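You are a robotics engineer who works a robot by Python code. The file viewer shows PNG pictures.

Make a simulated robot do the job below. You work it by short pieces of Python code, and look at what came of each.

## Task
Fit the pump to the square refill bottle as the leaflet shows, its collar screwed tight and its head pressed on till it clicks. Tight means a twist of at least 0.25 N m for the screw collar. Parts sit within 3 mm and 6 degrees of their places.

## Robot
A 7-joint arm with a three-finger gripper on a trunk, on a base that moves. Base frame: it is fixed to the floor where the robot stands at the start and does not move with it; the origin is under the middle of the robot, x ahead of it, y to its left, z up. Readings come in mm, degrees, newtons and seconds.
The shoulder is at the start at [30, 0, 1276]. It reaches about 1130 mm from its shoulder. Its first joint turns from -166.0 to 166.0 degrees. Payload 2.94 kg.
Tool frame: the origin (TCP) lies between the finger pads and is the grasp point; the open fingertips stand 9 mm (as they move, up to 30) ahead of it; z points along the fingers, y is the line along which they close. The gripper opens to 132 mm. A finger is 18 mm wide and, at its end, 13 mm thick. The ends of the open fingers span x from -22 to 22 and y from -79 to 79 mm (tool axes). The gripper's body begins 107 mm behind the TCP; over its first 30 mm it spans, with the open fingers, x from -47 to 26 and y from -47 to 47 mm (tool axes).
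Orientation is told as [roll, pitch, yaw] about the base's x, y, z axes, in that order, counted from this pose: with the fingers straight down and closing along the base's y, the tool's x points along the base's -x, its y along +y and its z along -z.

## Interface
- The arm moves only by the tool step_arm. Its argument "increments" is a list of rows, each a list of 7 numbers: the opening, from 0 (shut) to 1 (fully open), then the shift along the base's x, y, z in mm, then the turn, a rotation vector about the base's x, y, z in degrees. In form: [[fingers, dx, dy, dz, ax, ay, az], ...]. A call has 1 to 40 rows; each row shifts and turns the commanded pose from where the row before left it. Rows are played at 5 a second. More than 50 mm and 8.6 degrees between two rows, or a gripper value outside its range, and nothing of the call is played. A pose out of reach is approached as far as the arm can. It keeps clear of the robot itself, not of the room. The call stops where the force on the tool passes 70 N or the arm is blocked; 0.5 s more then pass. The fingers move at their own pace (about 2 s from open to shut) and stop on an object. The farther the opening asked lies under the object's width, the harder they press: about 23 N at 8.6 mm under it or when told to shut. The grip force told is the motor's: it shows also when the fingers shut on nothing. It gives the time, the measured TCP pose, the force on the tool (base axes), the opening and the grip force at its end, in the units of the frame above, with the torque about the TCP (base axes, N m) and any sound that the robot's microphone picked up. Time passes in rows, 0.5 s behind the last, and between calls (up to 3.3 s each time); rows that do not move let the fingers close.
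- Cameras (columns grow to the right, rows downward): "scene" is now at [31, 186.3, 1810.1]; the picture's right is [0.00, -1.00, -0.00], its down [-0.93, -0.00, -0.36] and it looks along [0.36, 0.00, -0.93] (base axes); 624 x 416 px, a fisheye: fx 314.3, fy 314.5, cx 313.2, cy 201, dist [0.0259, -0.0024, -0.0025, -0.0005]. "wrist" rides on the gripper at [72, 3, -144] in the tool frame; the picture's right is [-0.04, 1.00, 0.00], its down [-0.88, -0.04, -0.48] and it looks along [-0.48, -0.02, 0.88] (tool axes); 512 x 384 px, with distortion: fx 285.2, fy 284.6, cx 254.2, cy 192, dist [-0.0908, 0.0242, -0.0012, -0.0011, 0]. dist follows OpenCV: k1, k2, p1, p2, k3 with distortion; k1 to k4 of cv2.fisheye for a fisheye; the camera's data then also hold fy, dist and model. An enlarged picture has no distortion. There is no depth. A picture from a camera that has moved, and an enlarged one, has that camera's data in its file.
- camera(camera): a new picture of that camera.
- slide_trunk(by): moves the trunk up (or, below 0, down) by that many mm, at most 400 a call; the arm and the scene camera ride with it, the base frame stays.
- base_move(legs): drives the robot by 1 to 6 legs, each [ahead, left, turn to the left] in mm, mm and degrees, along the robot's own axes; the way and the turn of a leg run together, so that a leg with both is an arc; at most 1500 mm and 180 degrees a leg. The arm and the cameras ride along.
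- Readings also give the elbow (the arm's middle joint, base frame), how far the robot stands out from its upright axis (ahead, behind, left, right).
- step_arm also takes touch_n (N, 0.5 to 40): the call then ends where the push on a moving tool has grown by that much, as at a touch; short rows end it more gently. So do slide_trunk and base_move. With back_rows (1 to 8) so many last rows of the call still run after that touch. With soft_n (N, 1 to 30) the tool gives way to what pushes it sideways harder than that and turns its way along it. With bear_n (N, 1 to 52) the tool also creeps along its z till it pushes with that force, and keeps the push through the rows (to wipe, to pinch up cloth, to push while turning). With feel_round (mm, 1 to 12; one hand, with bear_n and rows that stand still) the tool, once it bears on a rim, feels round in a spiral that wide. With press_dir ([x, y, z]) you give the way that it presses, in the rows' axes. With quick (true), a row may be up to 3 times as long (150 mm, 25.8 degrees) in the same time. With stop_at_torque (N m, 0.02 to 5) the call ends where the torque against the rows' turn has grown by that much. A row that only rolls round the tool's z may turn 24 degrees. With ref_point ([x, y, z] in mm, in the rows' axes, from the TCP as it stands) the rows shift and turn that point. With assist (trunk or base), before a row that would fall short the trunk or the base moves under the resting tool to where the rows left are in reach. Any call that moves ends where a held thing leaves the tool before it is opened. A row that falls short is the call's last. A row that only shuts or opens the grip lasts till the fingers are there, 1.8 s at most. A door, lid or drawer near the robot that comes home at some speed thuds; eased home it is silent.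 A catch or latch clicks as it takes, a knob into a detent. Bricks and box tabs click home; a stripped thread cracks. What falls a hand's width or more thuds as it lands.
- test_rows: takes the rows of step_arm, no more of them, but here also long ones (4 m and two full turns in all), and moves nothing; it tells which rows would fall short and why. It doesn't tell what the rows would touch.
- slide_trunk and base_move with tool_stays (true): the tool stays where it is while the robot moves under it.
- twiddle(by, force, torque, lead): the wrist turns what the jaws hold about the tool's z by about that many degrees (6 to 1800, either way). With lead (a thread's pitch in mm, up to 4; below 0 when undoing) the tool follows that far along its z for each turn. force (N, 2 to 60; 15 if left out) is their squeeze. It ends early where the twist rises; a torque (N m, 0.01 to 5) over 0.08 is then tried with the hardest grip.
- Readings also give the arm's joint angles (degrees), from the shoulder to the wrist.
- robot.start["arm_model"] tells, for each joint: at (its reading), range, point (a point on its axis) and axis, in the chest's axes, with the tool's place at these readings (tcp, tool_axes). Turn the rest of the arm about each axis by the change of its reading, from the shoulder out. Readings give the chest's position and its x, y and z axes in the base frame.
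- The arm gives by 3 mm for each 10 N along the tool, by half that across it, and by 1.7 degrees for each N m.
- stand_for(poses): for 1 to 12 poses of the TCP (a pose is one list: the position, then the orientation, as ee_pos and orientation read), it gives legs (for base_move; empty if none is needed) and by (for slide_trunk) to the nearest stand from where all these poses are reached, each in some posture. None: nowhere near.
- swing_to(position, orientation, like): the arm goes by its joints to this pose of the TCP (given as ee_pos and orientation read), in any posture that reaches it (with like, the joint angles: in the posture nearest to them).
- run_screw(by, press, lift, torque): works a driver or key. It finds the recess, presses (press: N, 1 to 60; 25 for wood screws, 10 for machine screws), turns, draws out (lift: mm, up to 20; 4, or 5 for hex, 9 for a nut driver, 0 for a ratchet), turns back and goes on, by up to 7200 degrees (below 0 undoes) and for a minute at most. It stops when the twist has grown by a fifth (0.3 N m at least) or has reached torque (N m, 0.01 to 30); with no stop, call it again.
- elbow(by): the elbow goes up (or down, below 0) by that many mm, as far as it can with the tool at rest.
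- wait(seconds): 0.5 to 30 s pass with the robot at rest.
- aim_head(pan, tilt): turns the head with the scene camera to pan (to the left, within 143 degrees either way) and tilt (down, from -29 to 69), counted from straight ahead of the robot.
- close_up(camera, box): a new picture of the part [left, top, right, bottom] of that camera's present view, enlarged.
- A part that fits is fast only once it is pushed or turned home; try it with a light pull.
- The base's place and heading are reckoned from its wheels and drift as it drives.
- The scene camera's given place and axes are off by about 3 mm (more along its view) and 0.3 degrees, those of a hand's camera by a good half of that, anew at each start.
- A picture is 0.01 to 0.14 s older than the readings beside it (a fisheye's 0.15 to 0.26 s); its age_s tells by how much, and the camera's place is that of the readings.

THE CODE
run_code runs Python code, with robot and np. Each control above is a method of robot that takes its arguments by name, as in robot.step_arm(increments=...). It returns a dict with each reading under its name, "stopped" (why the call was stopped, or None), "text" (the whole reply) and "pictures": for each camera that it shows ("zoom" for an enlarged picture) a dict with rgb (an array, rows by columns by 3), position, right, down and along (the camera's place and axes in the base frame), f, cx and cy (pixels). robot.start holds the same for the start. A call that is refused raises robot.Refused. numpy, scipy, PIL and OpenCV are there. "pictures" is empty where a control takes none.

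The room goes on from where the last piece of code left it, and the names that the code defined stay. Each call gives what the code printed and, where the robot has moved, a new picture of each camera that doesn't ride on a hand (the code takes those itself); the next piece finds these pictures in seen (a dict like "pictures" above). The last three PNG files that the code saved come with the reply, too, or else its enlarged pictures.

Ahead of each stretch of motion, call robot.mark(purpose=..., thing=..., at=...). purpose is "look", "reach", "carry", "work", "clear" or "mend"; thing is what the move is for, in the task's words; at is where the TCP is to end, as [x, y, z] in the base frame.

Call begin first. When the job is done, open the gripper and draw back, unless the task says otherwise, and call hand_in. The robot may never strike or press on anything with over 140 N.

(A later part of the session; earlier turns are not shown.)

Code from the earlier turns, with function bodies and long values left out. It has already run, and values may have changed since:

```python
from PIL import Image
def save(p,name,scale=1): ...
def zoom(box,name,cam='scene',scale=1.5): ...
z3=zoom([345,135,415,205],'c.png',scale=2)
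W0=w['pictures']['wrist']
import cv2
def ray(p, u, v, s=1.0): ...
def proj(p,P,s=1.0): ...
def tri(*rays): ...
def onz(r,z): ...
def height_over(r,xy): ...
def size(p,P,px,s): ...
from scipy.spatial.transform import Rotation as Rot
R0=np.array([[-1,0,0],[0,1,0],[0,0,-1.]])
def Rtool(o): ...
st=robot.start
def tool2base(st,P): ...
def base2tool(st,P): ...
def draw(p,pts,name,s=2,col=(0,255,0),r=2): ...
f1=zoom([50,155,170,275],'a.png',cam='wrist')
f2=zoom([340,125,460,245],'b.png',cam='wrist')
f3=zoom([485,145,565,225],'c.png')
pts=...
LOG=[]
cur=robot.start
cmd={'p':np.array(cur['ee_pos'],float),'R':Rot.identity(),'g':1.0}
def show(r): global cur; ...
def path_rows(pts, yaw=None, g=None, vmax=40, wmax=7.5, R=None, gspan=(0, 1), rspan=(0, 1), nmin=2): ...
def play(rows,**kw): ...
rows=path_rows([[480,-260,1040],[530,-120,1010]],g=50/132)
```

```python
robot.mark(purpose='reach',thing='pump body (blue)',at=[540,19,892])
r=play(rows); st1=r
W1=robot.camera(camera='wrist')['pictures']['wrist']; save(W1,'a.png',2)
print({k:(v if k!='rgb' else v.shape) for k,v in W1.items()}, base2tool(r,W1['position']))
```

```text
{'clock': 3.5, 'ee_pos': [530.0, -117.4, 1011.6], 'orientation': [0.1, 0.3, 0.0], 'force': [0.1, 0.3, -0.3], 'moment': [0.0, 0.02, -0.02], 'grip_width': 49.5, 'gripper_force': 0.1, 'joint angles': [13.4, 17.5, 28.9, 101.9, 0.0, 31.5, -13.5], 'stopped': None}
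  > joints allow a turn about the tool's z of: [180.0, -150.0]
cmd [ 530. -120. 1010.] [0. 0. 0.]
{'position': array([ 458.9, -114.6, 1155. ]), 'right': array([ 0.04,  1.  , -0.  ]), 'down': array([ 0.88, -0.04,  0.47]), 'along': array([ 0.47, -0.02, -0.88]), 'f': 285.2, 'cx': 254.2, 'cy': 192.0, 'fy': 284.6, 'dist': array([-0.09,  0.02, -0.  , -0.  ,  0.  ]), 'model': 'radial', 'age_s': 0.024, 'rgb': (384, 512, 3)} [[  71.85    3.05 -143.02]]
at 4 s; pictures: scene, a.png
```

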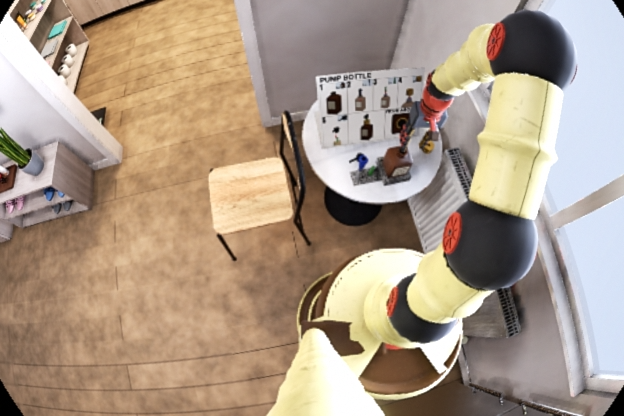

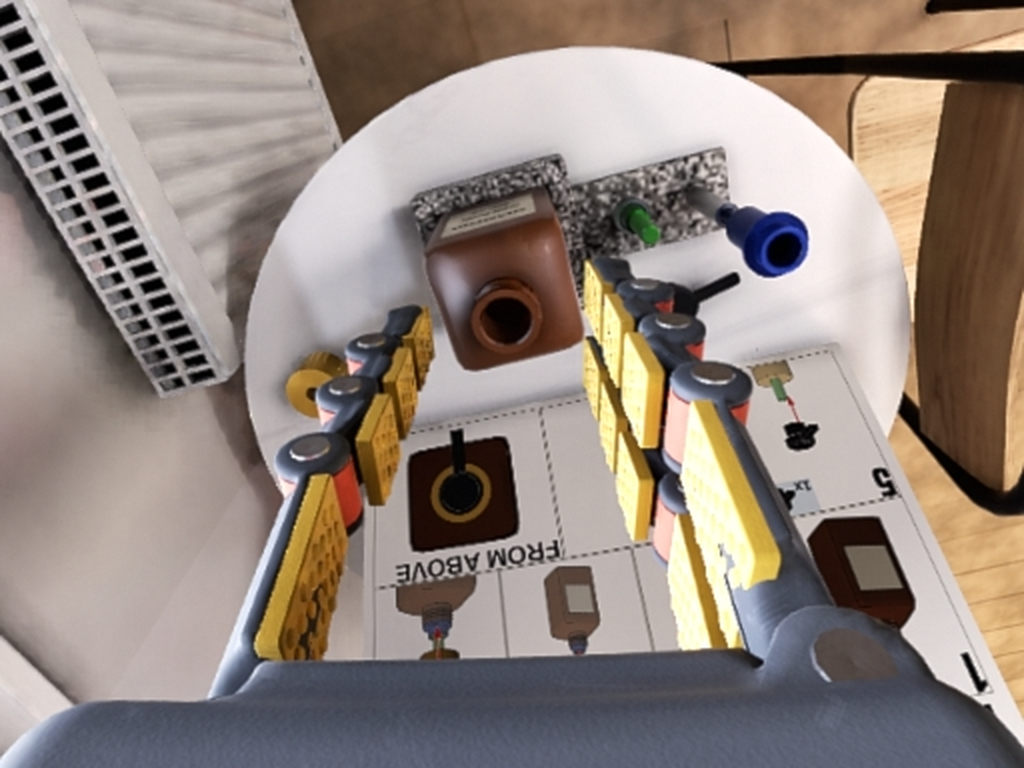

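```python
def zoom(box,name=None,cam='wrist',scale=2,verbose=False):
    a=robot.close_up(camera=cam,box=[float(b) for b in box])
    z=a['pictures']['zoom']
    if name: save(z,name,scale)
    if verbose: print(name,a['text'],{k:(v if k!='rgb' else v.shape) for k,v in z.items()})
    return z
n1=zoom([213,128,293,188],'a.png',verbose=True)
b1=zoom([335,85,415,145],'b.png',verbose=True)
g1=zoom([280,70,370,135],'c.png',verbose=True)
fi1=zoom([190,110,330,215],None)
bo1=zoom([185,70,325,195],None)
h1=zoom([320,120,400,180],None)
le1=zoom([360,170,440,270],None)
s1=zoom([345,100,445,200],None,cam='scene')
```

```text
a.png 6.35 times; it has an f, cx and cy of its own {'position': array([ 458.9, -114.6, 1155. ]), 'right': array([ 0.04,  1.  , -0.  ]), 'down': array([ 0.88, -0.04,  0.47]), 'along': array([ 0.47, -0.02, -0.88]), 'f': 1812.2, 'cx': 263.3, 'cy': 409.5, 'age_s': 0.024, 'rgb': (384, 512, 3)}
b.png 5.96 times; it has an f, cx and cy of its own {'position': array([ 458.9, -114.6, 1155. ]), 'right': array([ 0.04,  1.  , -0.  ]), 'down': array([ 0.88, -0.04,  0.47]), 'along': array([ 0.47, -0.02, -0.88]), 'f': 1699.8, 'cx': -486.5, 'cy': 665.8, 'age_s': 0.024, 'rgb': (384, 512, 3)}
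c.png 5.47 times; it has an f, cx and cy of its own {'position': array([ 458.9, -114.6, 1155. ]), 'right': array([ 0.04,  1.  , -0.  ]), 'down': array([ 0.88, -0.04,  0.47]), 'along': array([ 0.47, -0.02, -0.88]), 'f': 1560.2, 'cx': -141.9, 'cy': 693.2, 'age_s': 0.024, 'rgb': (384, 512, 3)}
at 4 s; pictures: a.png, b.png, c.png
```

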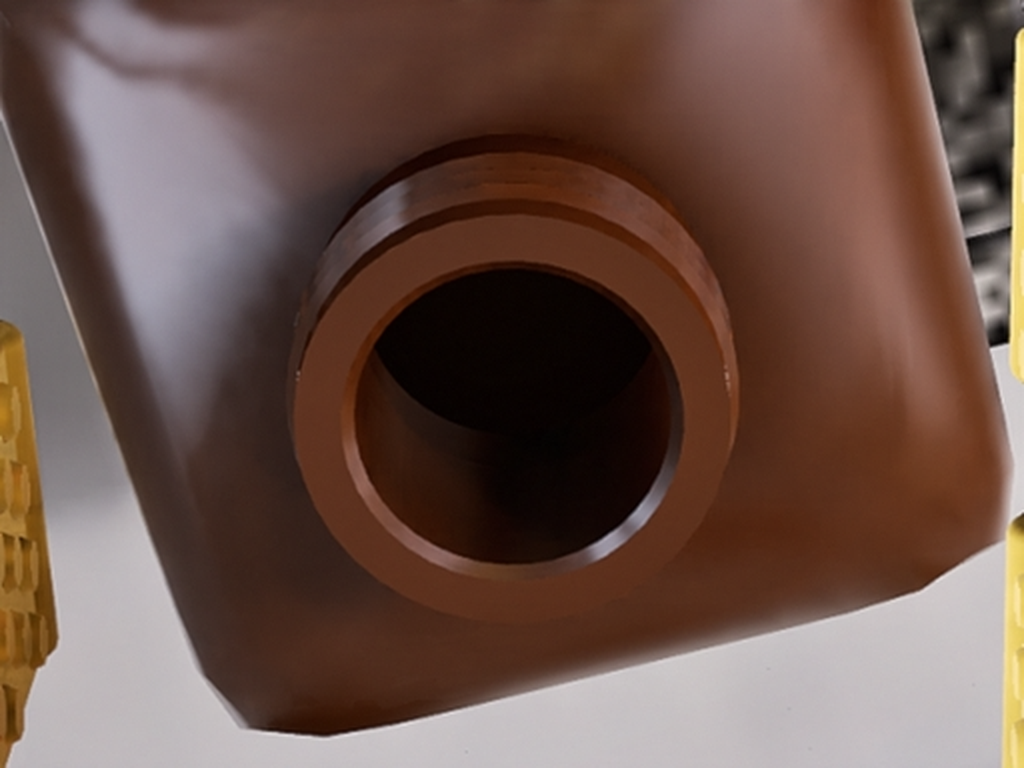

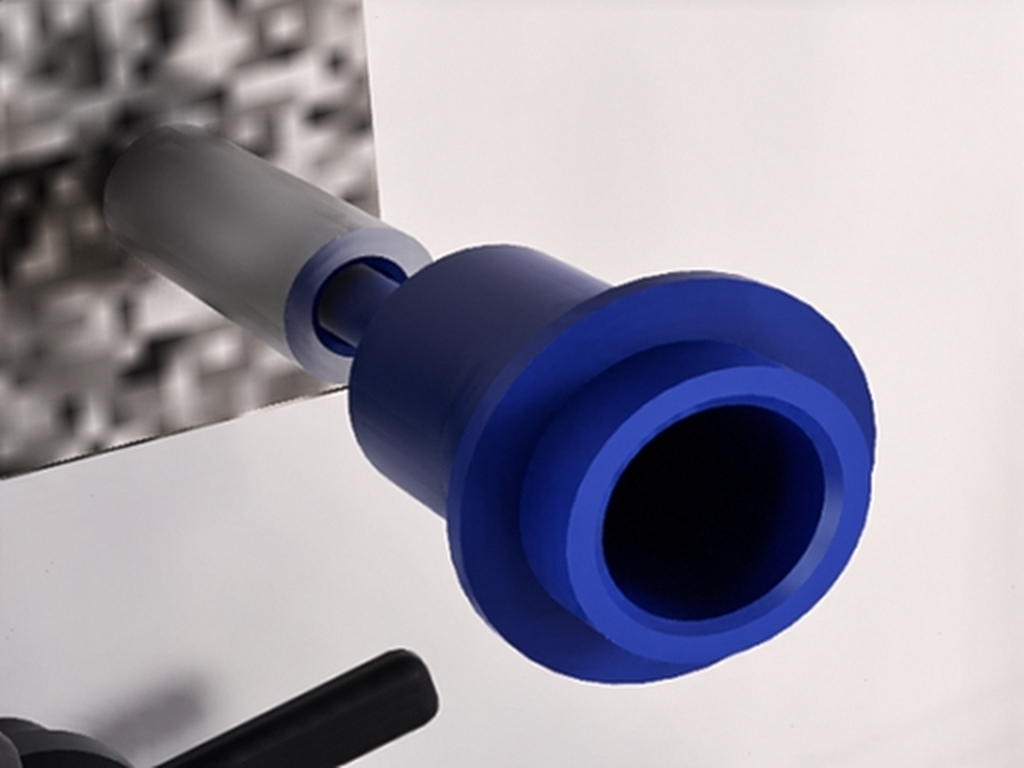

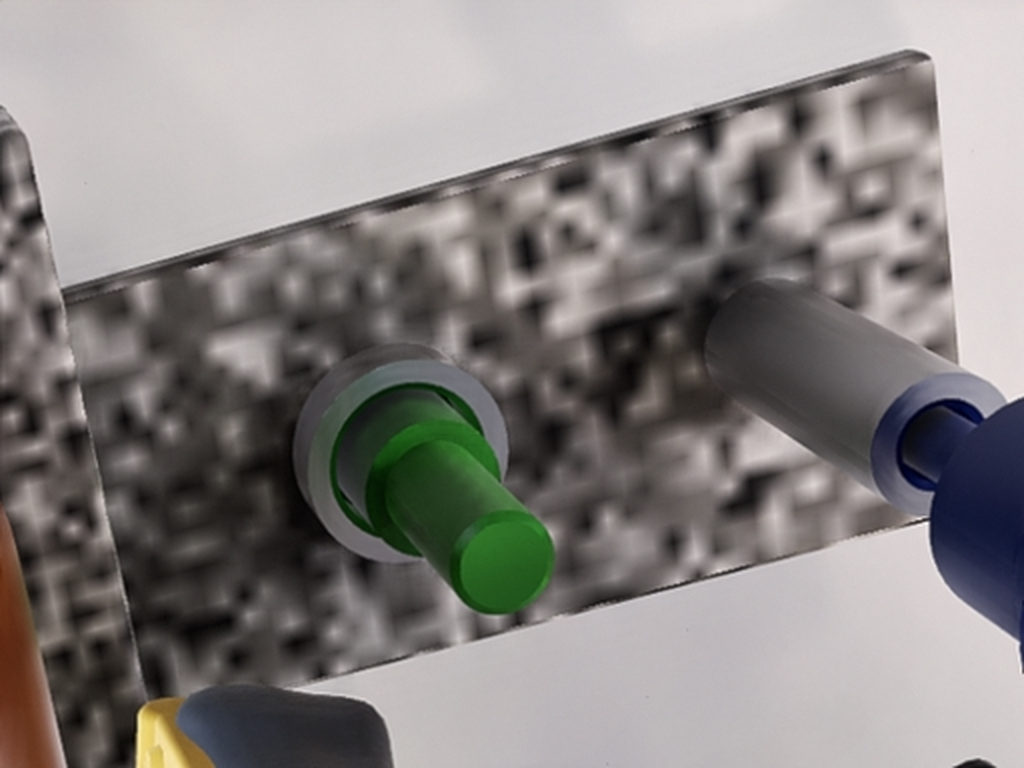

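```python
from scipy.optimize import least_squares
from scipy.ndimage import map_coordinates, gaussian_filter
def circ(c,r,n=72,axis=None,a0=0,a1=360):
    t=np.radians(np.linspace(a0,a1,n,endpoint=False))
    e1=np.array([1.,0,0]);e2=np.array([0,1.,0])
    if axis is not None:
        axis=np.array(axis,float)/np.linalg.norm(axis); e1=e1-axis*(e1@axis); e1/=np.linalg.norm(e1); e2=np.cross(axis,e1)
    return np.array(c)+r*(np.cos(t)[:,None]*e1+np.sin(t)[:,None]*e2)
def fit2d(Q):
    A=np.c_[2*Q[:,:2],np.ones(len(Q))];b=(Q[:,:2]**2).sum(1);x=np.linalg.lstsq(A,b,rcond=None)[0]
    x0=[x[0],x[1],np.sqrt(x[2]+x[0]**2+x[1]**2)]
    s=least_squares(lambda x:np.hypot(Q[:,0]-x[0],Q[:,1]-x[1])-x[2],x0,loss='cauchy',f_scale=0.1)
    return s.x,np.median(np.abs(s.fun))
def refine(p,c,r,w=2.0,a0=0,a1=360,it=2):
    im=gaussian_filter(p['rgb'].astype(float),(0.7,0.7,0))
    c=np.array(c,float)
    for _ in range(it):
        U=proj(p,circ(c,r,120,a0=a0,a1=a1));U2=proj(p,circ(c,r+0.1,120,a0=a0,a1=a1));Q=[]
        for u,u2 in zip(U,U2):
            n=(u2-u)/np.linalg.norm(u2-u);t=np.arange(-w-0.5,w+0.51,0.125)
            X=u+t[:,None]*n
            if X.min()<0 or X[:,0].max()>im.shape[1]-1 or X[:,1].max()>im.shape[0]-1: continue
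            V=np.stack([map_coordinates(im[...,k],[X[:,1],X[:,0]],order=1) for k in range(3)],1)
            G=np.linalg.norm(V[8:]-V[:-8],axis=1);k=G.argmax()
            if 0<k<len(G)-1 and G[k]>2: Q.append(onz(ray(p,*X[k+4]),c[2]))
        x,e=fit2d(np.array(Q));c[:2]=x[:2];r=x[2]
    return c,r,e,len(Q)
def fitc(p,pts,z,s=2,ref=True,**kw):
    Q=np.array([onz(ray(p,u,v,s),z) for u,v in pts]);x,e=fit2d(Q);c=np.array([x[0],x[1],z]);r=x[2];n=len(Q)
    if ref: c,r,e,n=refine(p,c,r,**kw)
    o=np.array(p['position'],float);d=c-o;L=np.linalg.norm(d)
    print('  c',c,'D %.2f'%(2*r),'err %.3f'%e,n)
    return {'ray':(o,d/L),'k':r/L,'c':c,'r':r,'pic':p}
def tric(*fs):
    X,e=tri(*[f['ray'] for f in fs]); print('X',X,'gap',e,'D',np.array([2*f['k']*np.linalg.norm(X-f['ray'][0]) for f in fs])); return X
N1=fitc(n1,[(341,420),(512,261),(683,415),(512,579),(391,533),(635,530)],878)
N1o=fitc(n1,[(294,420),(512,214),(731,415),(512,624)],878)
N0=fitc(z3,[(903,341),(961,290),(1019,345),(961,394)],878,w=1.5)
tric(N1,N0)
B1=fitc(b1,[(566,540),(740,365),(870,490),(690,663),(610,425),(830,595)],873)
B1i=fitc(b1,[(597,535),(738,394),(842,492),(695,636)],873)
B0=fitc(z3,[(296,468),(350,421),(406,470),(350,518)],873,w=1.5)
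tric(B1,B0)
G1=fitc(g1,[(460,572),(508,523),(552,563),(502,611)],793)
G0=fitc(z3,[(473,593),(496,573),(519,593),(496,613)],793,w=1.0)
tric(G1,G0)
save(fi1,'a.png');save(bo1,'b.png');save(s1,'c.png',1.5)
```

```text
c [ 570.8  -120.33  878.  ] D 28.10 err 0.029 120
  c [ 570.8  -120.34  878.  ] D 35.84 err 0.039 114
  c [ 578.33 -121.3   878.  ] D 26.04 err 0.120 112
X [ 569.06 -118.75  888.96] gap [2.84 2.84] D [27.08 25.7 ]
  c [538.79  23.3  873.  ] D 24.83 err 0.029 116
  c [538.82  23.33 873.  ] D 20.26 err 0.024 92
  c [548.66  18.97 873.  ] D 24.62 err 0.099 106
X [539.08  19.95 883.66] gap [3.44 3.44] D [24.01 24.31]
  c [549.55 -27.05 793.  ] D 10.79 err 0.088 101
  c [557.9  -28.71 793.  ] D 11.93 err 0.071 104
X [549.7  -27.82 803.13] gap [3.01 3.01] D [10.52 11.8 ]
at 4 s; pictures: a.png, b.png, c.png
```

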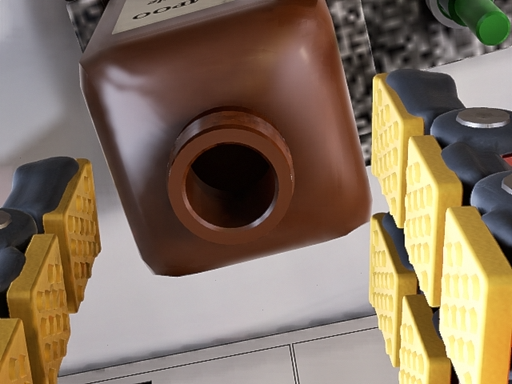

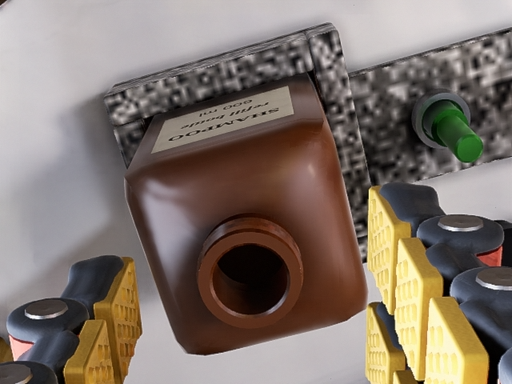

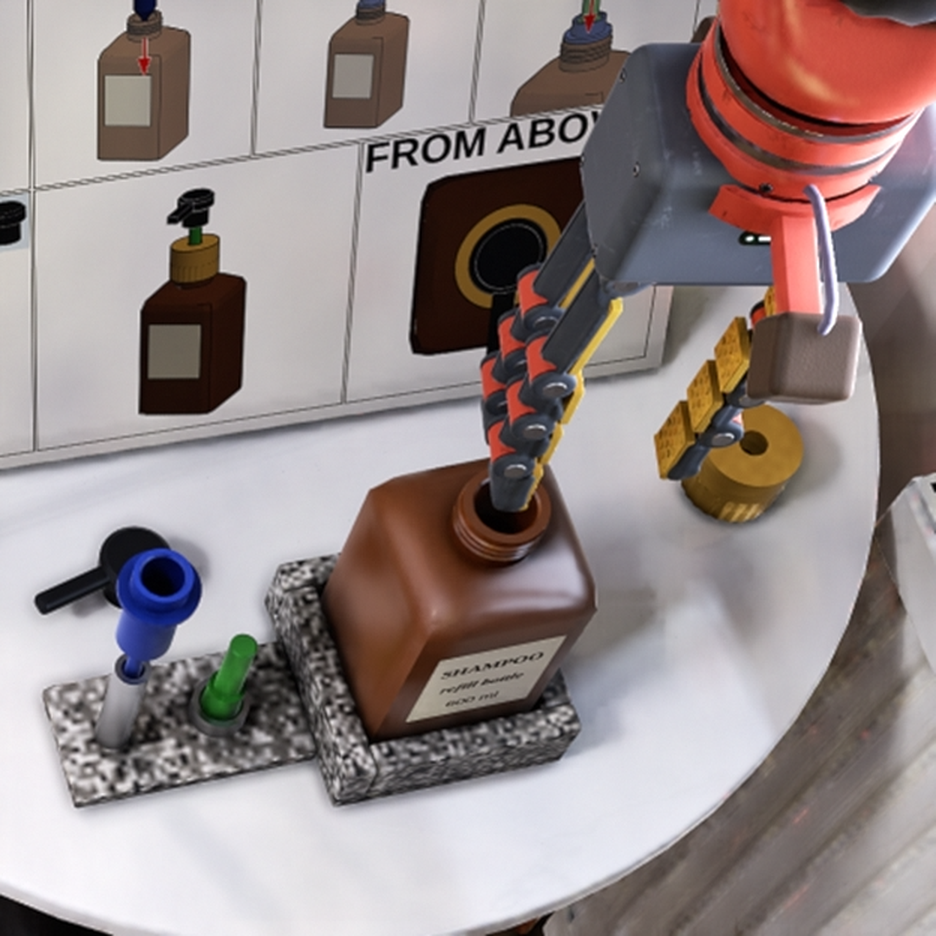

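```python
cmd['p']=np.array([530.3,-117.8,1011.3])
robot.mark(purpose='reach',thing='pump body (blue)',at=[539,20,905])
r=play(path_rows([[539,10,1000],[539,20,950]],g=44/132)); st2=r
W2=robot.camera(camera='wrist')['pictures']['wrist']; save(W2,'a.png',2)
np.set_printoptions(precision=4,suppress=True)
for W in (W0,W1,W2): print(W['position'],W['right'],W['down'],W['along'])
np.set_printoptions(precision=2,suppress=True)
print(base2tool(r,W2['position']))
```

```text
{'clock': 5.8, 'ee_pos': [537.6, 19.4, 952.6], 'orientation': [0.1, 0.1, 0.0], 'force': [0.0, 0.4, -0.3], 'moment': [-0.01, -0.01, 0.01], 'grip_width': 43.6, 'gripper_force': 0.0, 'joint angles': [-2.0, 21.9, 32.4, 100.5, 0.1, 24.9, 1.8], 'stopped': None}
  > joints allow a turn about the tool's z of: [170.0, -170.0]
cmd [539.  20. 950.] [0. 0. 0.]
[ 261.1 -406.1 1210. ] [ 0.0432  0.9991 -0.    ] [ 0.8794 -0.0381  0.4745] [ 0.4741 -0.0205 -0.8802]
[ 458.9 -114.6 1155. ] [ 0.0399  0.9992 -0.    ] [ 0.8802 -0.0352  0.4732] [ 0.4729 -0.019  -0.8809]
[ 465.9   22.4 1096. ] [ 0.0434  0.999  -0.0001] [ 0.8786 -0.0381  0.476 ] [ 0.4756 -0.0207 -0.8794]
[[  71.95    3.25 -143.27]]
at 6 s; pictures: scene, a.png
```

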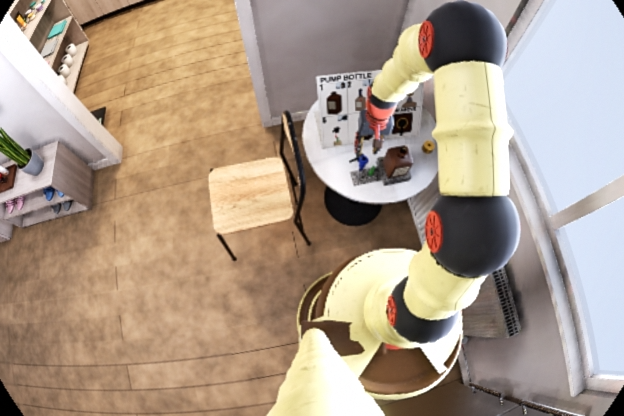

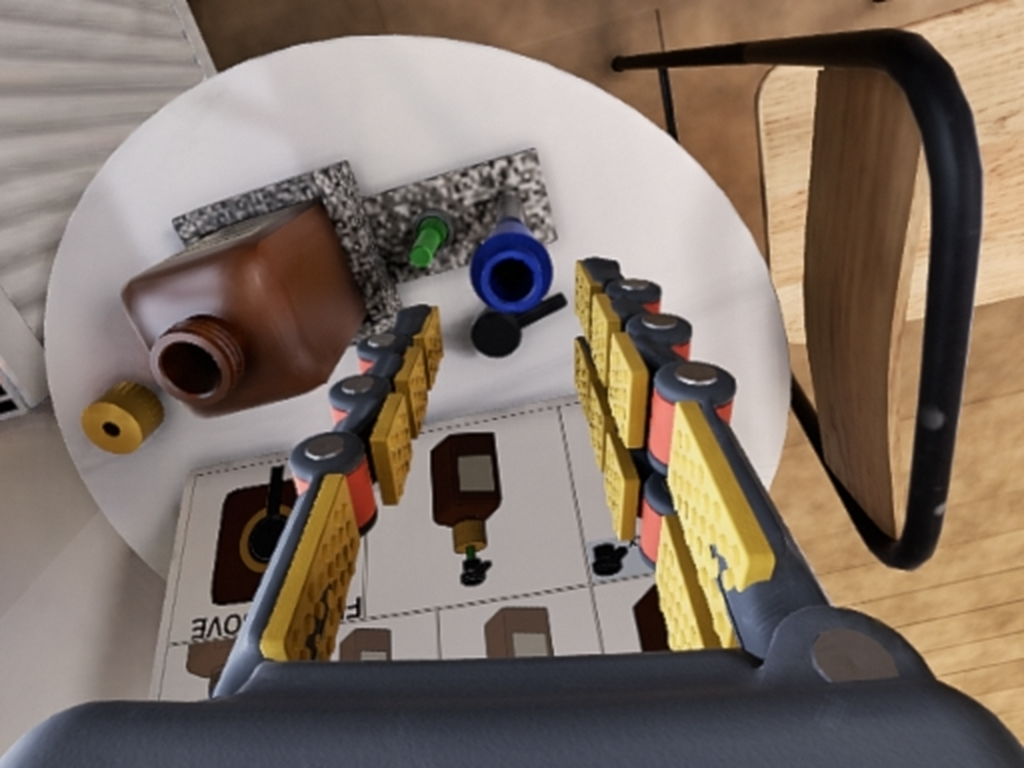

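```python
n2=zoom([55,150,135,210],'a.png')
b2=zoom([216,105,296,165],'b.png')
g2=zoom([180,70,280,145],'c.png')
h2=zoom([216,135,296,195])
c2=zoom([22,180,102,240])
bo2=zoom([40,70,220,215])
fl2=zoom([175,145,255,205]);fr2=zoom([255,122,355,202])
s2=zoom([335,125,395,185],cam='scene')
```

```text
at 6 s; pictures: a.png, b.png, c.png
```

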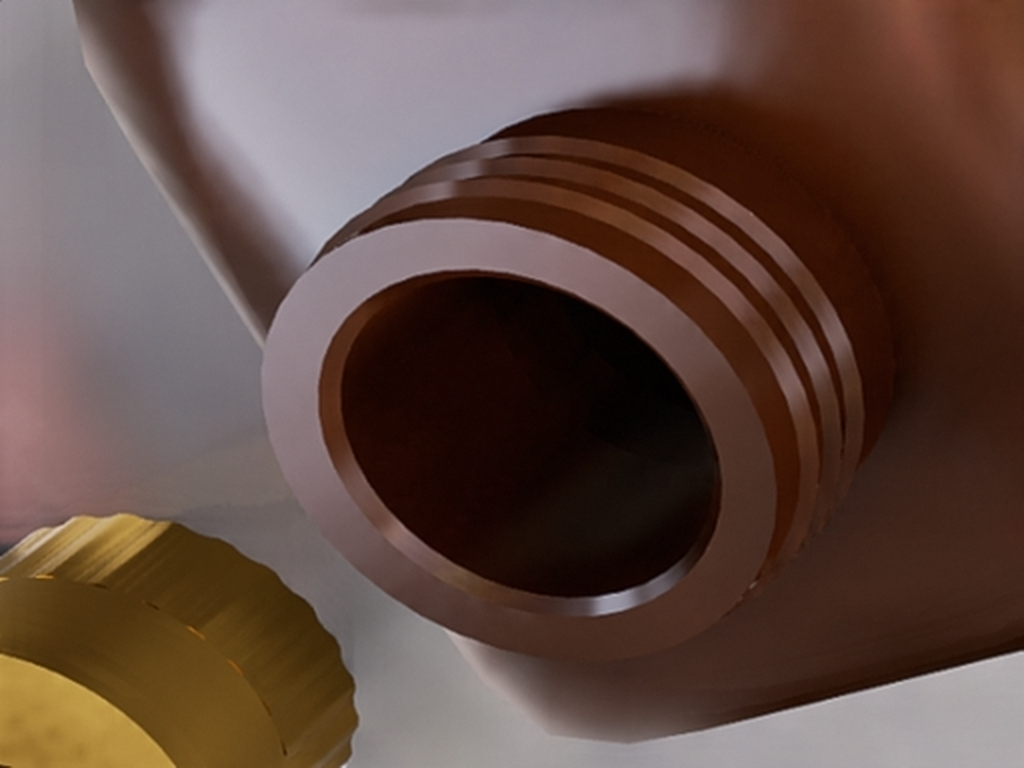

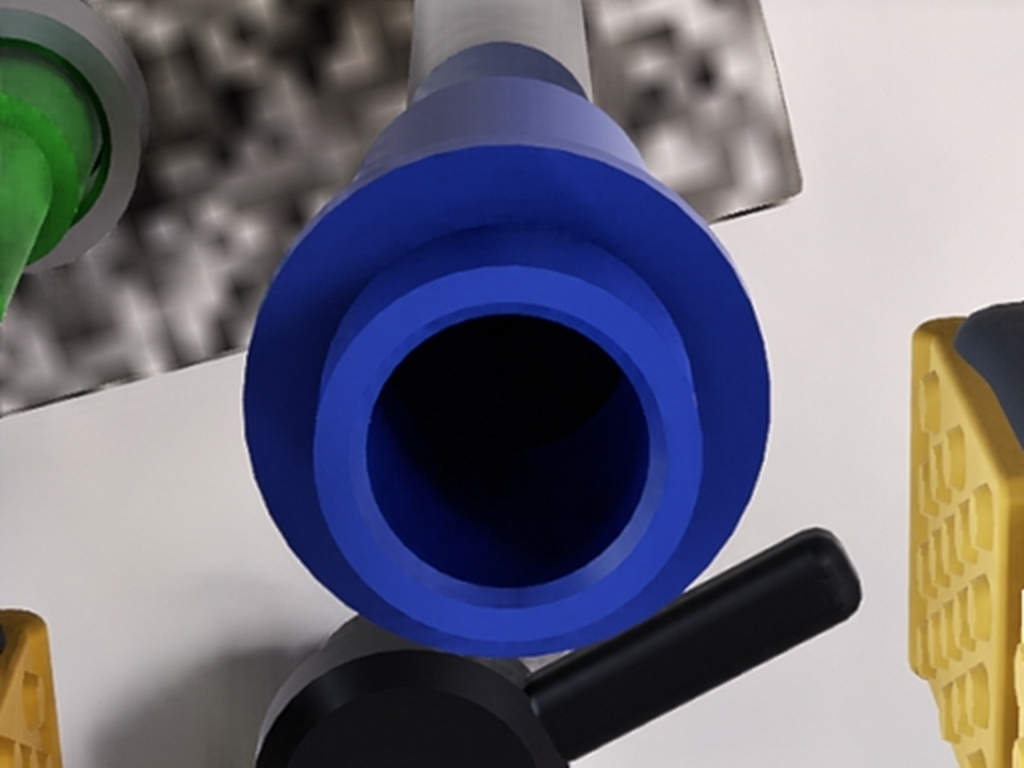

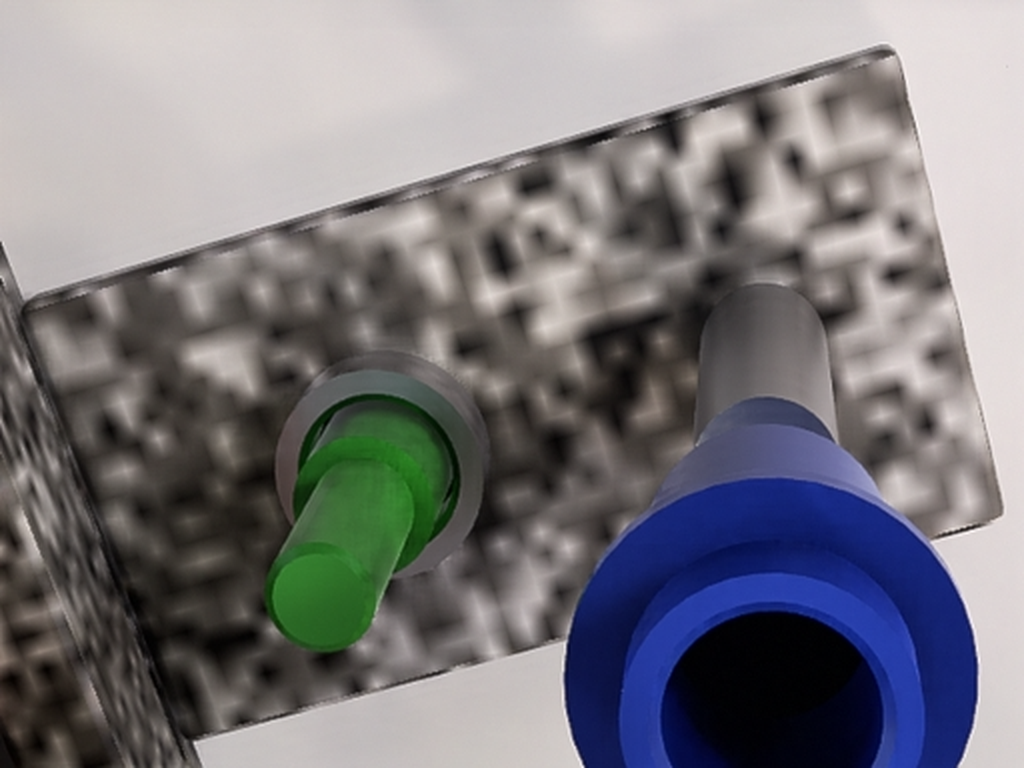

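```python
N2=fitc(n2,[(319,400),(470,270),(721,480),(580,616),(400,553)],885)
N2o=fitc(n2,[(262,385),(460,218),(776,500),(590,660)],885)
tric(N1,N2);tric(N1o,N2o)
B2=fitc(b2,[(313,452),(508,265),(703,452),(508,642)],880)
B2i=fitc(b2,[(349,452),(508,301),(667,452),(508,608)],880)
tric(B1,B2);tric(B1i,B2i)
print('flange')
F2=fitc(b2,[(245,400),(508,145),(770,400),(508,656),(300,560),(715,555)],872)
F1=fitc(b1,[(460,550),(690,278),(875,430),(620,683),(520,370),(500,640)],872)
tric(F1,F2)
print('green')
G2=fitc(g2,[(271,602),(318,556),(367,600),(320,647)],800)
tric(G1,G2)
print('green holder top')
H1=fitc(g1,[(306,465),(410,361),(508,450),(400,561)],740);H2=fitc(g2,[(276,470),(378,370),(482,475),(420,568)],740)
tric(H1,H2)
print('plate corner',tri(ray(g1,933,62,2),ray(g2,897,56,2)))
save(fl2,'a.png',2);save(fr2,'b.png',2);save(h2,'c.png',2)
```

```text
c [ 567.49 -117.85  885.  ] D 27.32 err 0.024 120
  c [ 567.47 -117.84  885.  ] D 34.87 err 0.031 116
X [ 569.34 -120.27  881.38] gap [0.09 0.09] D [27.76 27.79]
X [ 569.33 -120.28  881.36] gap [0.1 0.1] D [35.4  35.48]
  c [536.73  20.47 880.  ] D 24.19 err 0.023 117
  c [536.73  20.49 880.  ] D 19.74 err 0.023 116
X [537.14  20.46 878.79] gap [0.01 0.01] D [24.32 24.33]
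X [537.14  20.48 878.82] gap [0.03 0.03] D [19.84 19.85]
flange
  c [536.15  20.47 872.  ] D 33.76 err 0.024 119
  c [536.31  18.98 872.  ] D 33.86 err 0.026 98
X [537.14  20.44 868.89] gap [0.02 0.02] D [34.23 34.23]
green
  c [547.62 -27.47 800.  ] D 10.62 err 0.084 106
X [548.53 -27.99 796.88] gap [0.05 0.05] D [10.67 10.73]
green holder top
  c [548.68 -28.21 740.  ] D 25.93 err 0.059 103
  c [548.41 -28.49 740.  ] D 25.93 err 0.060 105
X [548.38 -28.38 740.74] gap [0.14 0.14] D [25.89 25.88]
plate corner (array([504.03,  37.71, 727.47]), array([0.21, 0.21]))
at 6 s; pictures: a.png, b.png, c.png
```

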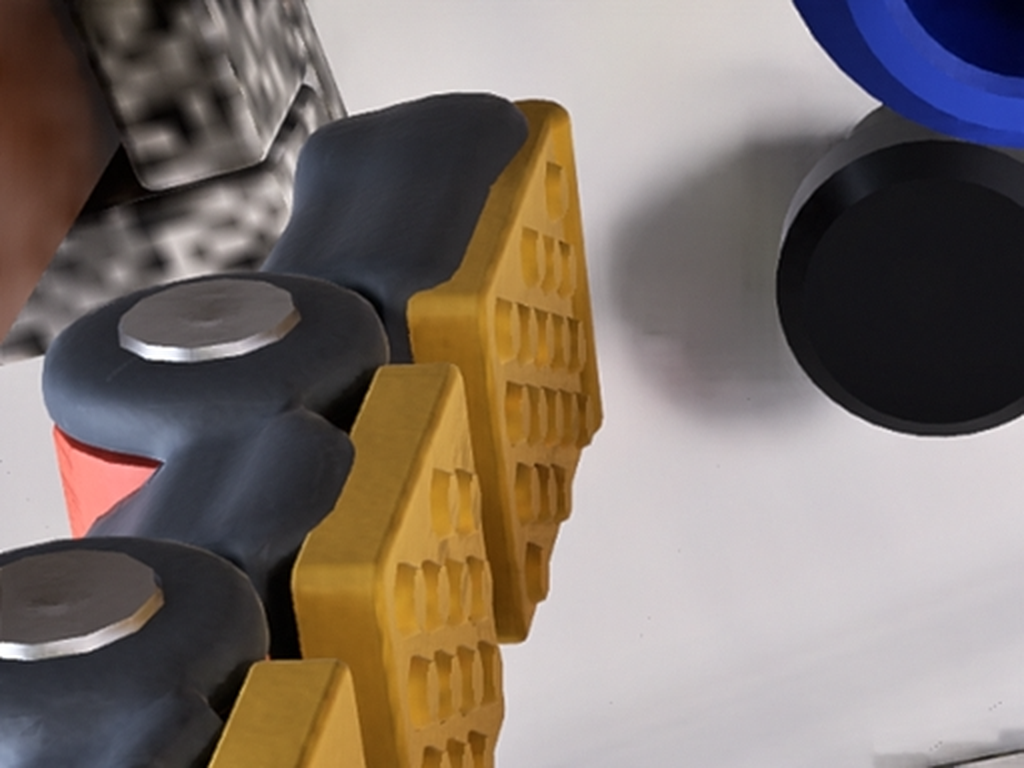

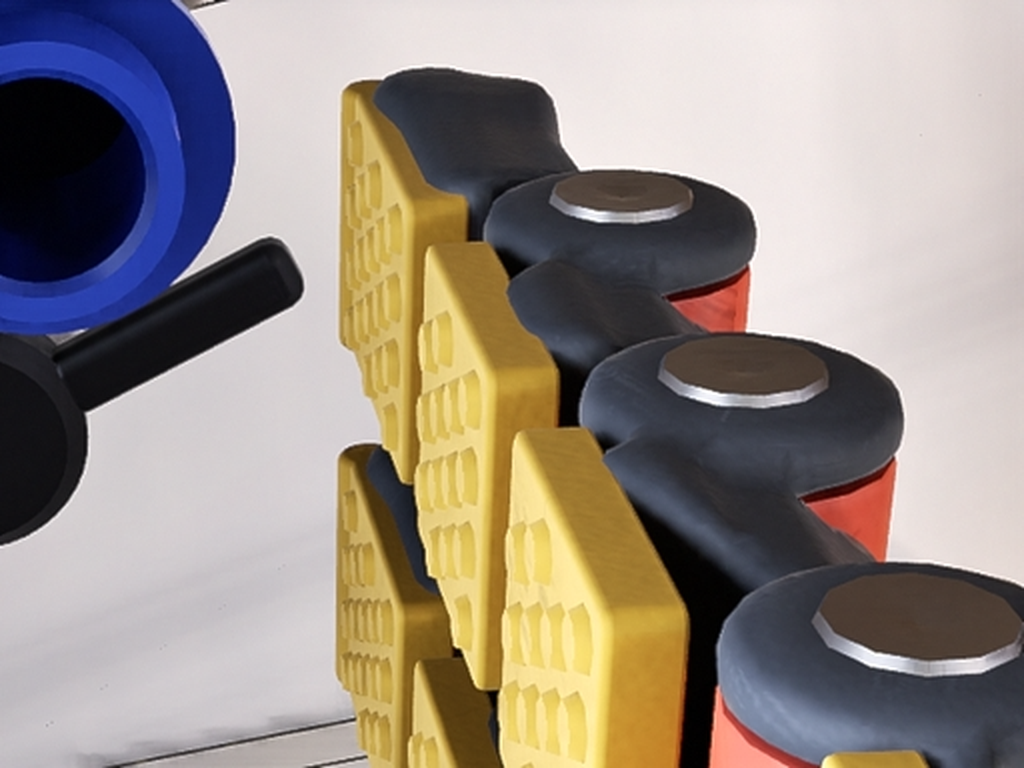

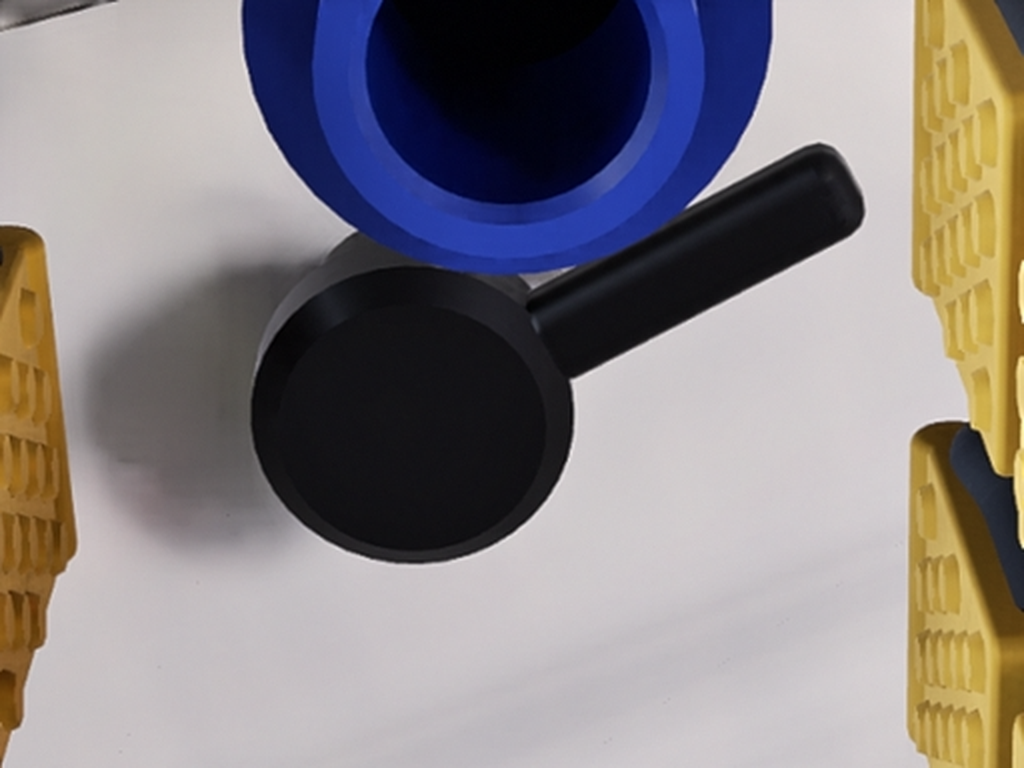

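```python
def Rc(p): return np.stack([p['right'],p['down'],p['along']],1)
PAIRS=[(robot.start,W0),(st1,W1),(st2,W2)]
def calib():
    global Rtc,ttc
    Rs=Rot.from_matrix([Rtool(s['orientation']).T@Rc(w) for s,w in PAIRS]); Rtc=Rs.mean().as_matrix()
    T=np.array([(w['position']-np.array(s['ee_pos']))@(Rc(w)@Rtc.T) for s,w in PAIRS]); ttc=T.mean(0)
    print('ttc',ttc,'sd',T.std(0))
calib(); print(Rtc.T)
def toolpose(p):
    R=Rc(p)@Rtc.T; return np.array(p['position'])-R@ttc,R
def tp(p):
    t,R=toolpose(p); print('tool',t,Rot.from_matrix(R@R0.T).as_euler('xyz',degrees=True)); return t
for w in (W0,W1,W2): tp(w)
def fitfing(obs,wd,free_w=False):
    def res(x):
        out=[]
        for p,(u,v),(X,sg) in obs:
            t,R=toolpose(p); w_=x[3] if free_w else wd
            out+=list(proj(p,t+R@np.array([X+x[0],sg*w_/2+x[1],x[2]]),2)[0]-[u,v])
        return out
    s=least_squares(res,[0,0,20,wd]); print('offset x,y, tip z, width',s.x,'res',np.array(s.fun)); return s.x
o0=[(f1,(721,94),(9,-1)),(f1,(764,258),(-9,-1)),(f2,(311,91),(22,1)),(f2,(283,277),(4,1)),(f2,(272,350),(-4,1)),(f2,(246,512),(-22,1))]
o2=[(fl2,(568,101),(9,-1)),(fl2,(605,427),(-9,-1)),(fr2,(342,81),(22,1)),(fr2,(339,347),(4,1)),(fr2,(338,445),(-4,1)),(fr2,(335,682),(-22,1))]
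for fw in (False,True):
    fitfing(o0,132.1,fw);fitfing(o2,43.6,fw)
save(s2,'a.png',1.5);save(c2,'b.png');save(bo2,'c.png',2)
```

```text
ttc [  72.21    3.54 -143.34] sd [0.44 0.57 0.29]
[[-0.04  1.    0.  ]
 [-0.88 -0.04 -0.48]
 [-0.48 -0.02  0.88]]
tool [ 332.79 -409.5  1066.41] [ 0.1   0.2  -0.09]
tool [ 530.39 -117.78 1011.3 ] [0.1  0.29 0.09]
tool [537.83  18.97 952.53] [ 0.09  0.11 -0.1 ]
offset x,y, tip z, width [ -0.46   0.05   7.88 132.1 ] res [ 0.08 -5.14 -0.62 -3.59  2.06  3.01  0.19  1.13 -1.11  3.91 -0.83  0.46]
offset x,y, tip z, width [-0.43  0.04 28.15 43.6 ] res [ 0.14 -0.06 -2.52 -3.13  1.89  3.19  0.94 -3.01  0.3   6.79 -0.15 -3.07]
offset x,y, tip z, width [ -0.29   0.06   7.51 131.76] res [ 0.13 -5.32 -0.47 -3.37  2.09  2.47  0.15  1.07 -1.18  4.05 -0.95  0.95]
offset x,y, tip z, width [ 0.13  0.07 26.81 43.15] res [ 1.13 -1.24 -1.3  -1.77  1.15  0.76  0.2  -3.27 -0.44  7.37 -0.88 -0.83]
at 6 s; pictures: a.png, b.png, c.png
```

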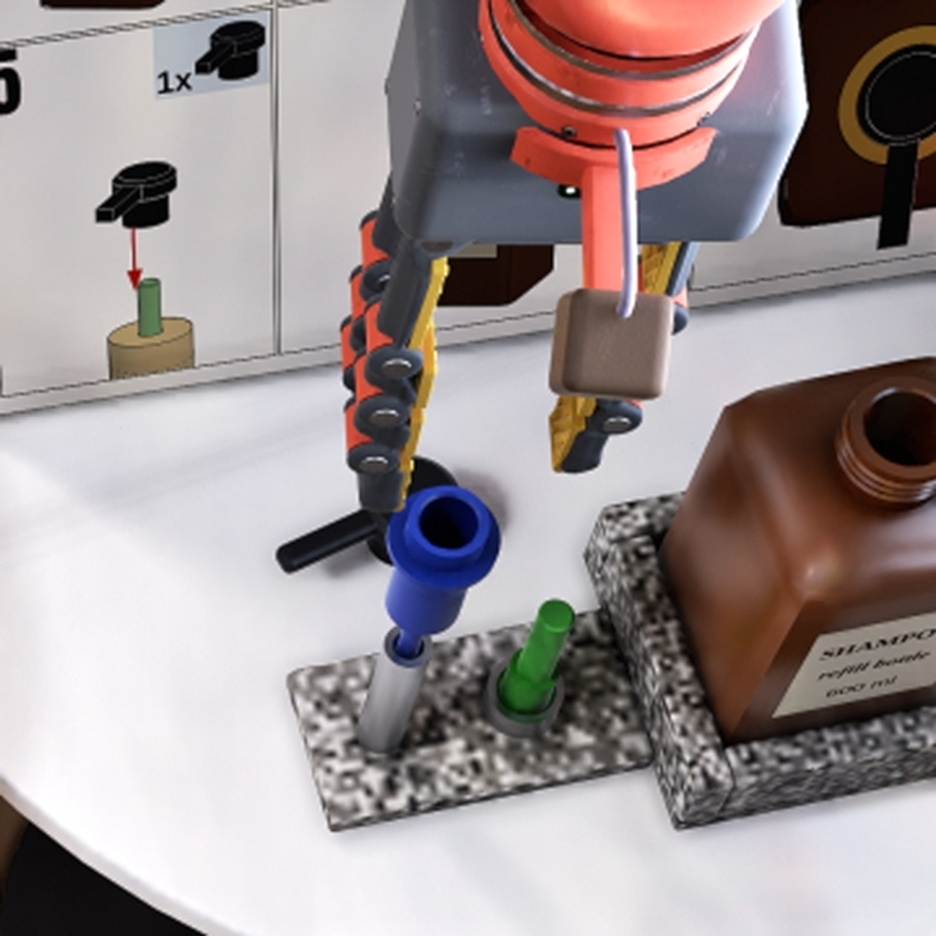

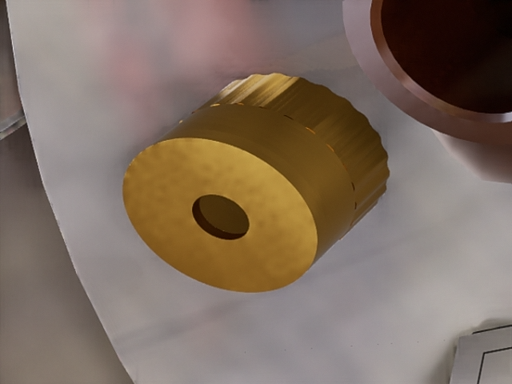

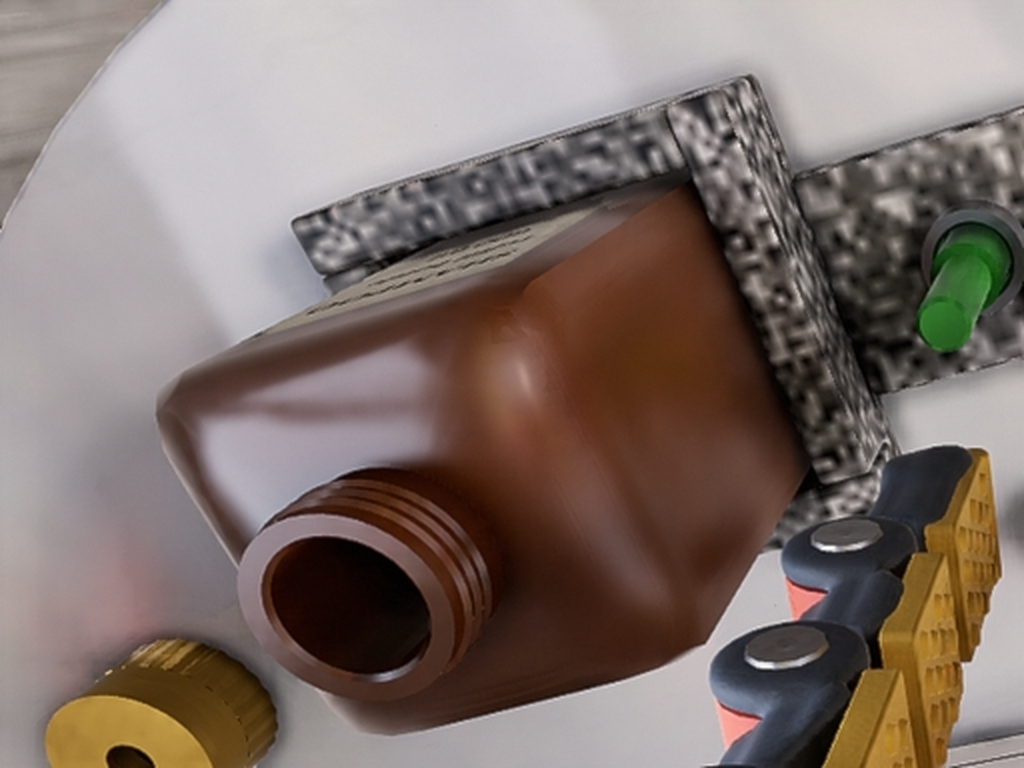

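```python
def here(add=True):
    w=robot.camera(camera='wrist')['pictures']['wrist']
    if add: PAIRS.append((cur,w))
    return tp(w),w
def goto(pts,**kw):
    # pts are wanted true places; the rows are reckoned from the true place now
    pk={k:kw.pop(k) for k in list(kw) if k in ('touch_n','back_rows','soft_n','bear_n','assist')}
    w=robot.camera(camera='wrist')['pictures']['wrist']; cmd['p']=toolpose(w)[0]
    r=play(path_rows(pts,**kw),**pk)
    t,w=here(); print('miss',t-np.array(pts[-1])); return r,t,w
robot.mark(purpose='reach',thing='pump body (blue)',at=[536.8,20,900])
r,t,W3=goto([[536.8,20.0,900.0]],vmax=18)
b3=zoom([190,115,330,220],'a.png')
print(r['trunk travel left (down, up)'],r['chest position'],st2['chest position'],st1['chest position'])
```

```text
{'clock': 7.2, 'ee_pos': [537.7, 20.8, 896.8], 'orientation': [0.1, 0.1, 0.0], 'force': [-0.1, -0.1, 0.4], 'moment': [0.01, -0.01, 0.01], 'grip_width': 43.6, 'gripper_force': 0.0, 'joint angles': [-2.2, 27.4, 34.9, 97.6, 0.1, 19.9, 2.0], 'stopped': None}
  > joints allow a turn about the tool's z of: [170.0, -170.0]
cmd [536.8  20.  900. ] [0. 0. 0.]
tool [537.12  19.42 896.88] [0.09 0.15 0.02]
miss [ 0.32 -0.58 -3.12]
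[-339.0, 201.0] [6.7, 1.1, 1275.8] [6.6, 1.2, 1275.8] [6.3, -1.2, 1275.4]
at 7 s; pictures: scene, a.png
```

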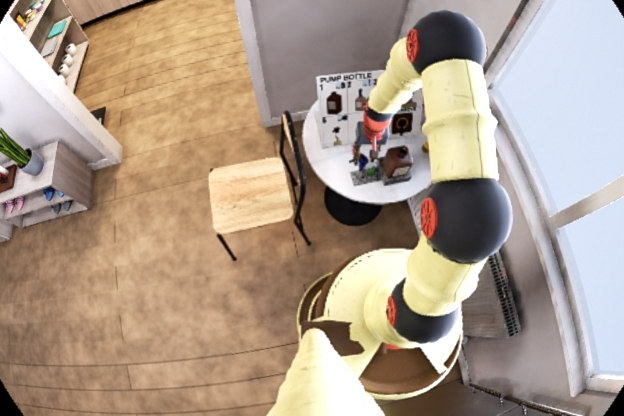

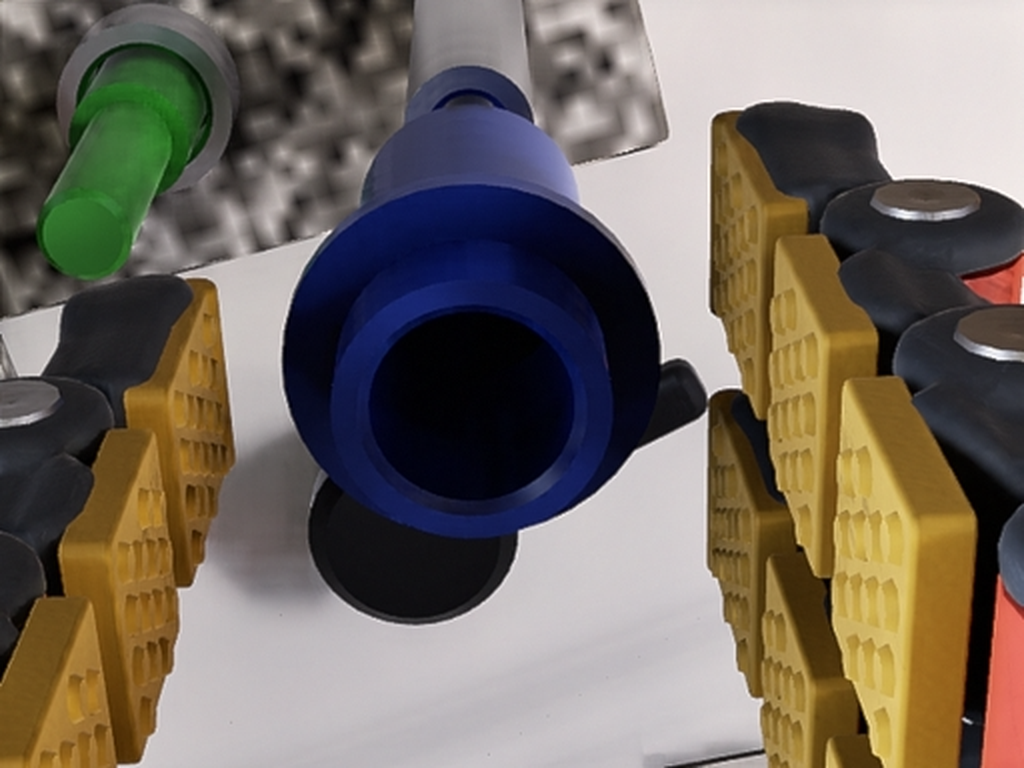

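```python
def fitp(p,c,r,**kw):
    c,r,e,n=refine(p,c,r,**kw)
    o=np.array(p['position'],float);d=c-o;L=np.linalg.norm(d)
    print('  c',c,'D %.2f'%(2*r),'err %.3f'%e,n)
    return {'ray':(o,d/L),'k':r/L,'c':c,'r':r,'pic':p}
def bysize(f,D): return f['ray'][0]+f['ray'][1]*D/2/f['k']
F3=fitp(b3,[537.14,20.44,868.89],34.23/2,w=3); print(bysize(F3,34.23))
tric(F1,F2,F3)
G3=fitp(b3,[548.53,-27.99,796.88],10.7/2,w=1.5); tric(G1,G2,G3)
```

```text
c [537.75  19.84 868.89] D 34.19 err 0.057 98
[537.84  19.84 868.68]
X [537.03  20.11 869.82] gap [0.14 0.38 0.4 ] D [34.12 34.1  33.98]
  c [548.47 -28.06 796.88] D 11.24 err 0.091 84
X [548.49 -28.01 796.94] gap [0.07 0.04 0.05] D [10.67 10.73 11.24]
at 7 s; pictures: none, as the robot has not moved
```

```python
b3z=zoom([209,132,299,200])
def ov(p,sets,name,s=2,gamma=0.7):
    q=dict(p);im=(255*(p['rgb']/255.)**gamma).astype(np.uint8)
    im=np.array(Image.fromarray(im).resize((int(im.shape[1]*s),int(im.shape[0]*s)),Image.LANCZOS))
    cols=[(0,255,0),(255,0,0),(255,255,0),(0,255,255),(255,0,255),(255,255,255)]
    for i,pts in enumerate(sets):
        for u,v in proj(p,pts,s):
            if abs(u)<5000 and abs(v)<5000: cv2.circle(im,(int(round(u)),int(round(v))),1,cols[i%6],-1)
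    Image.fromarray(im).save(name)
ov(b3z,[circ([537.14,20.44,868.89],34.23/2),circ([537.14,20.46,878.8],24.32/2)],'a.png')
```

```text
at 7 s; pictures: a.png
```

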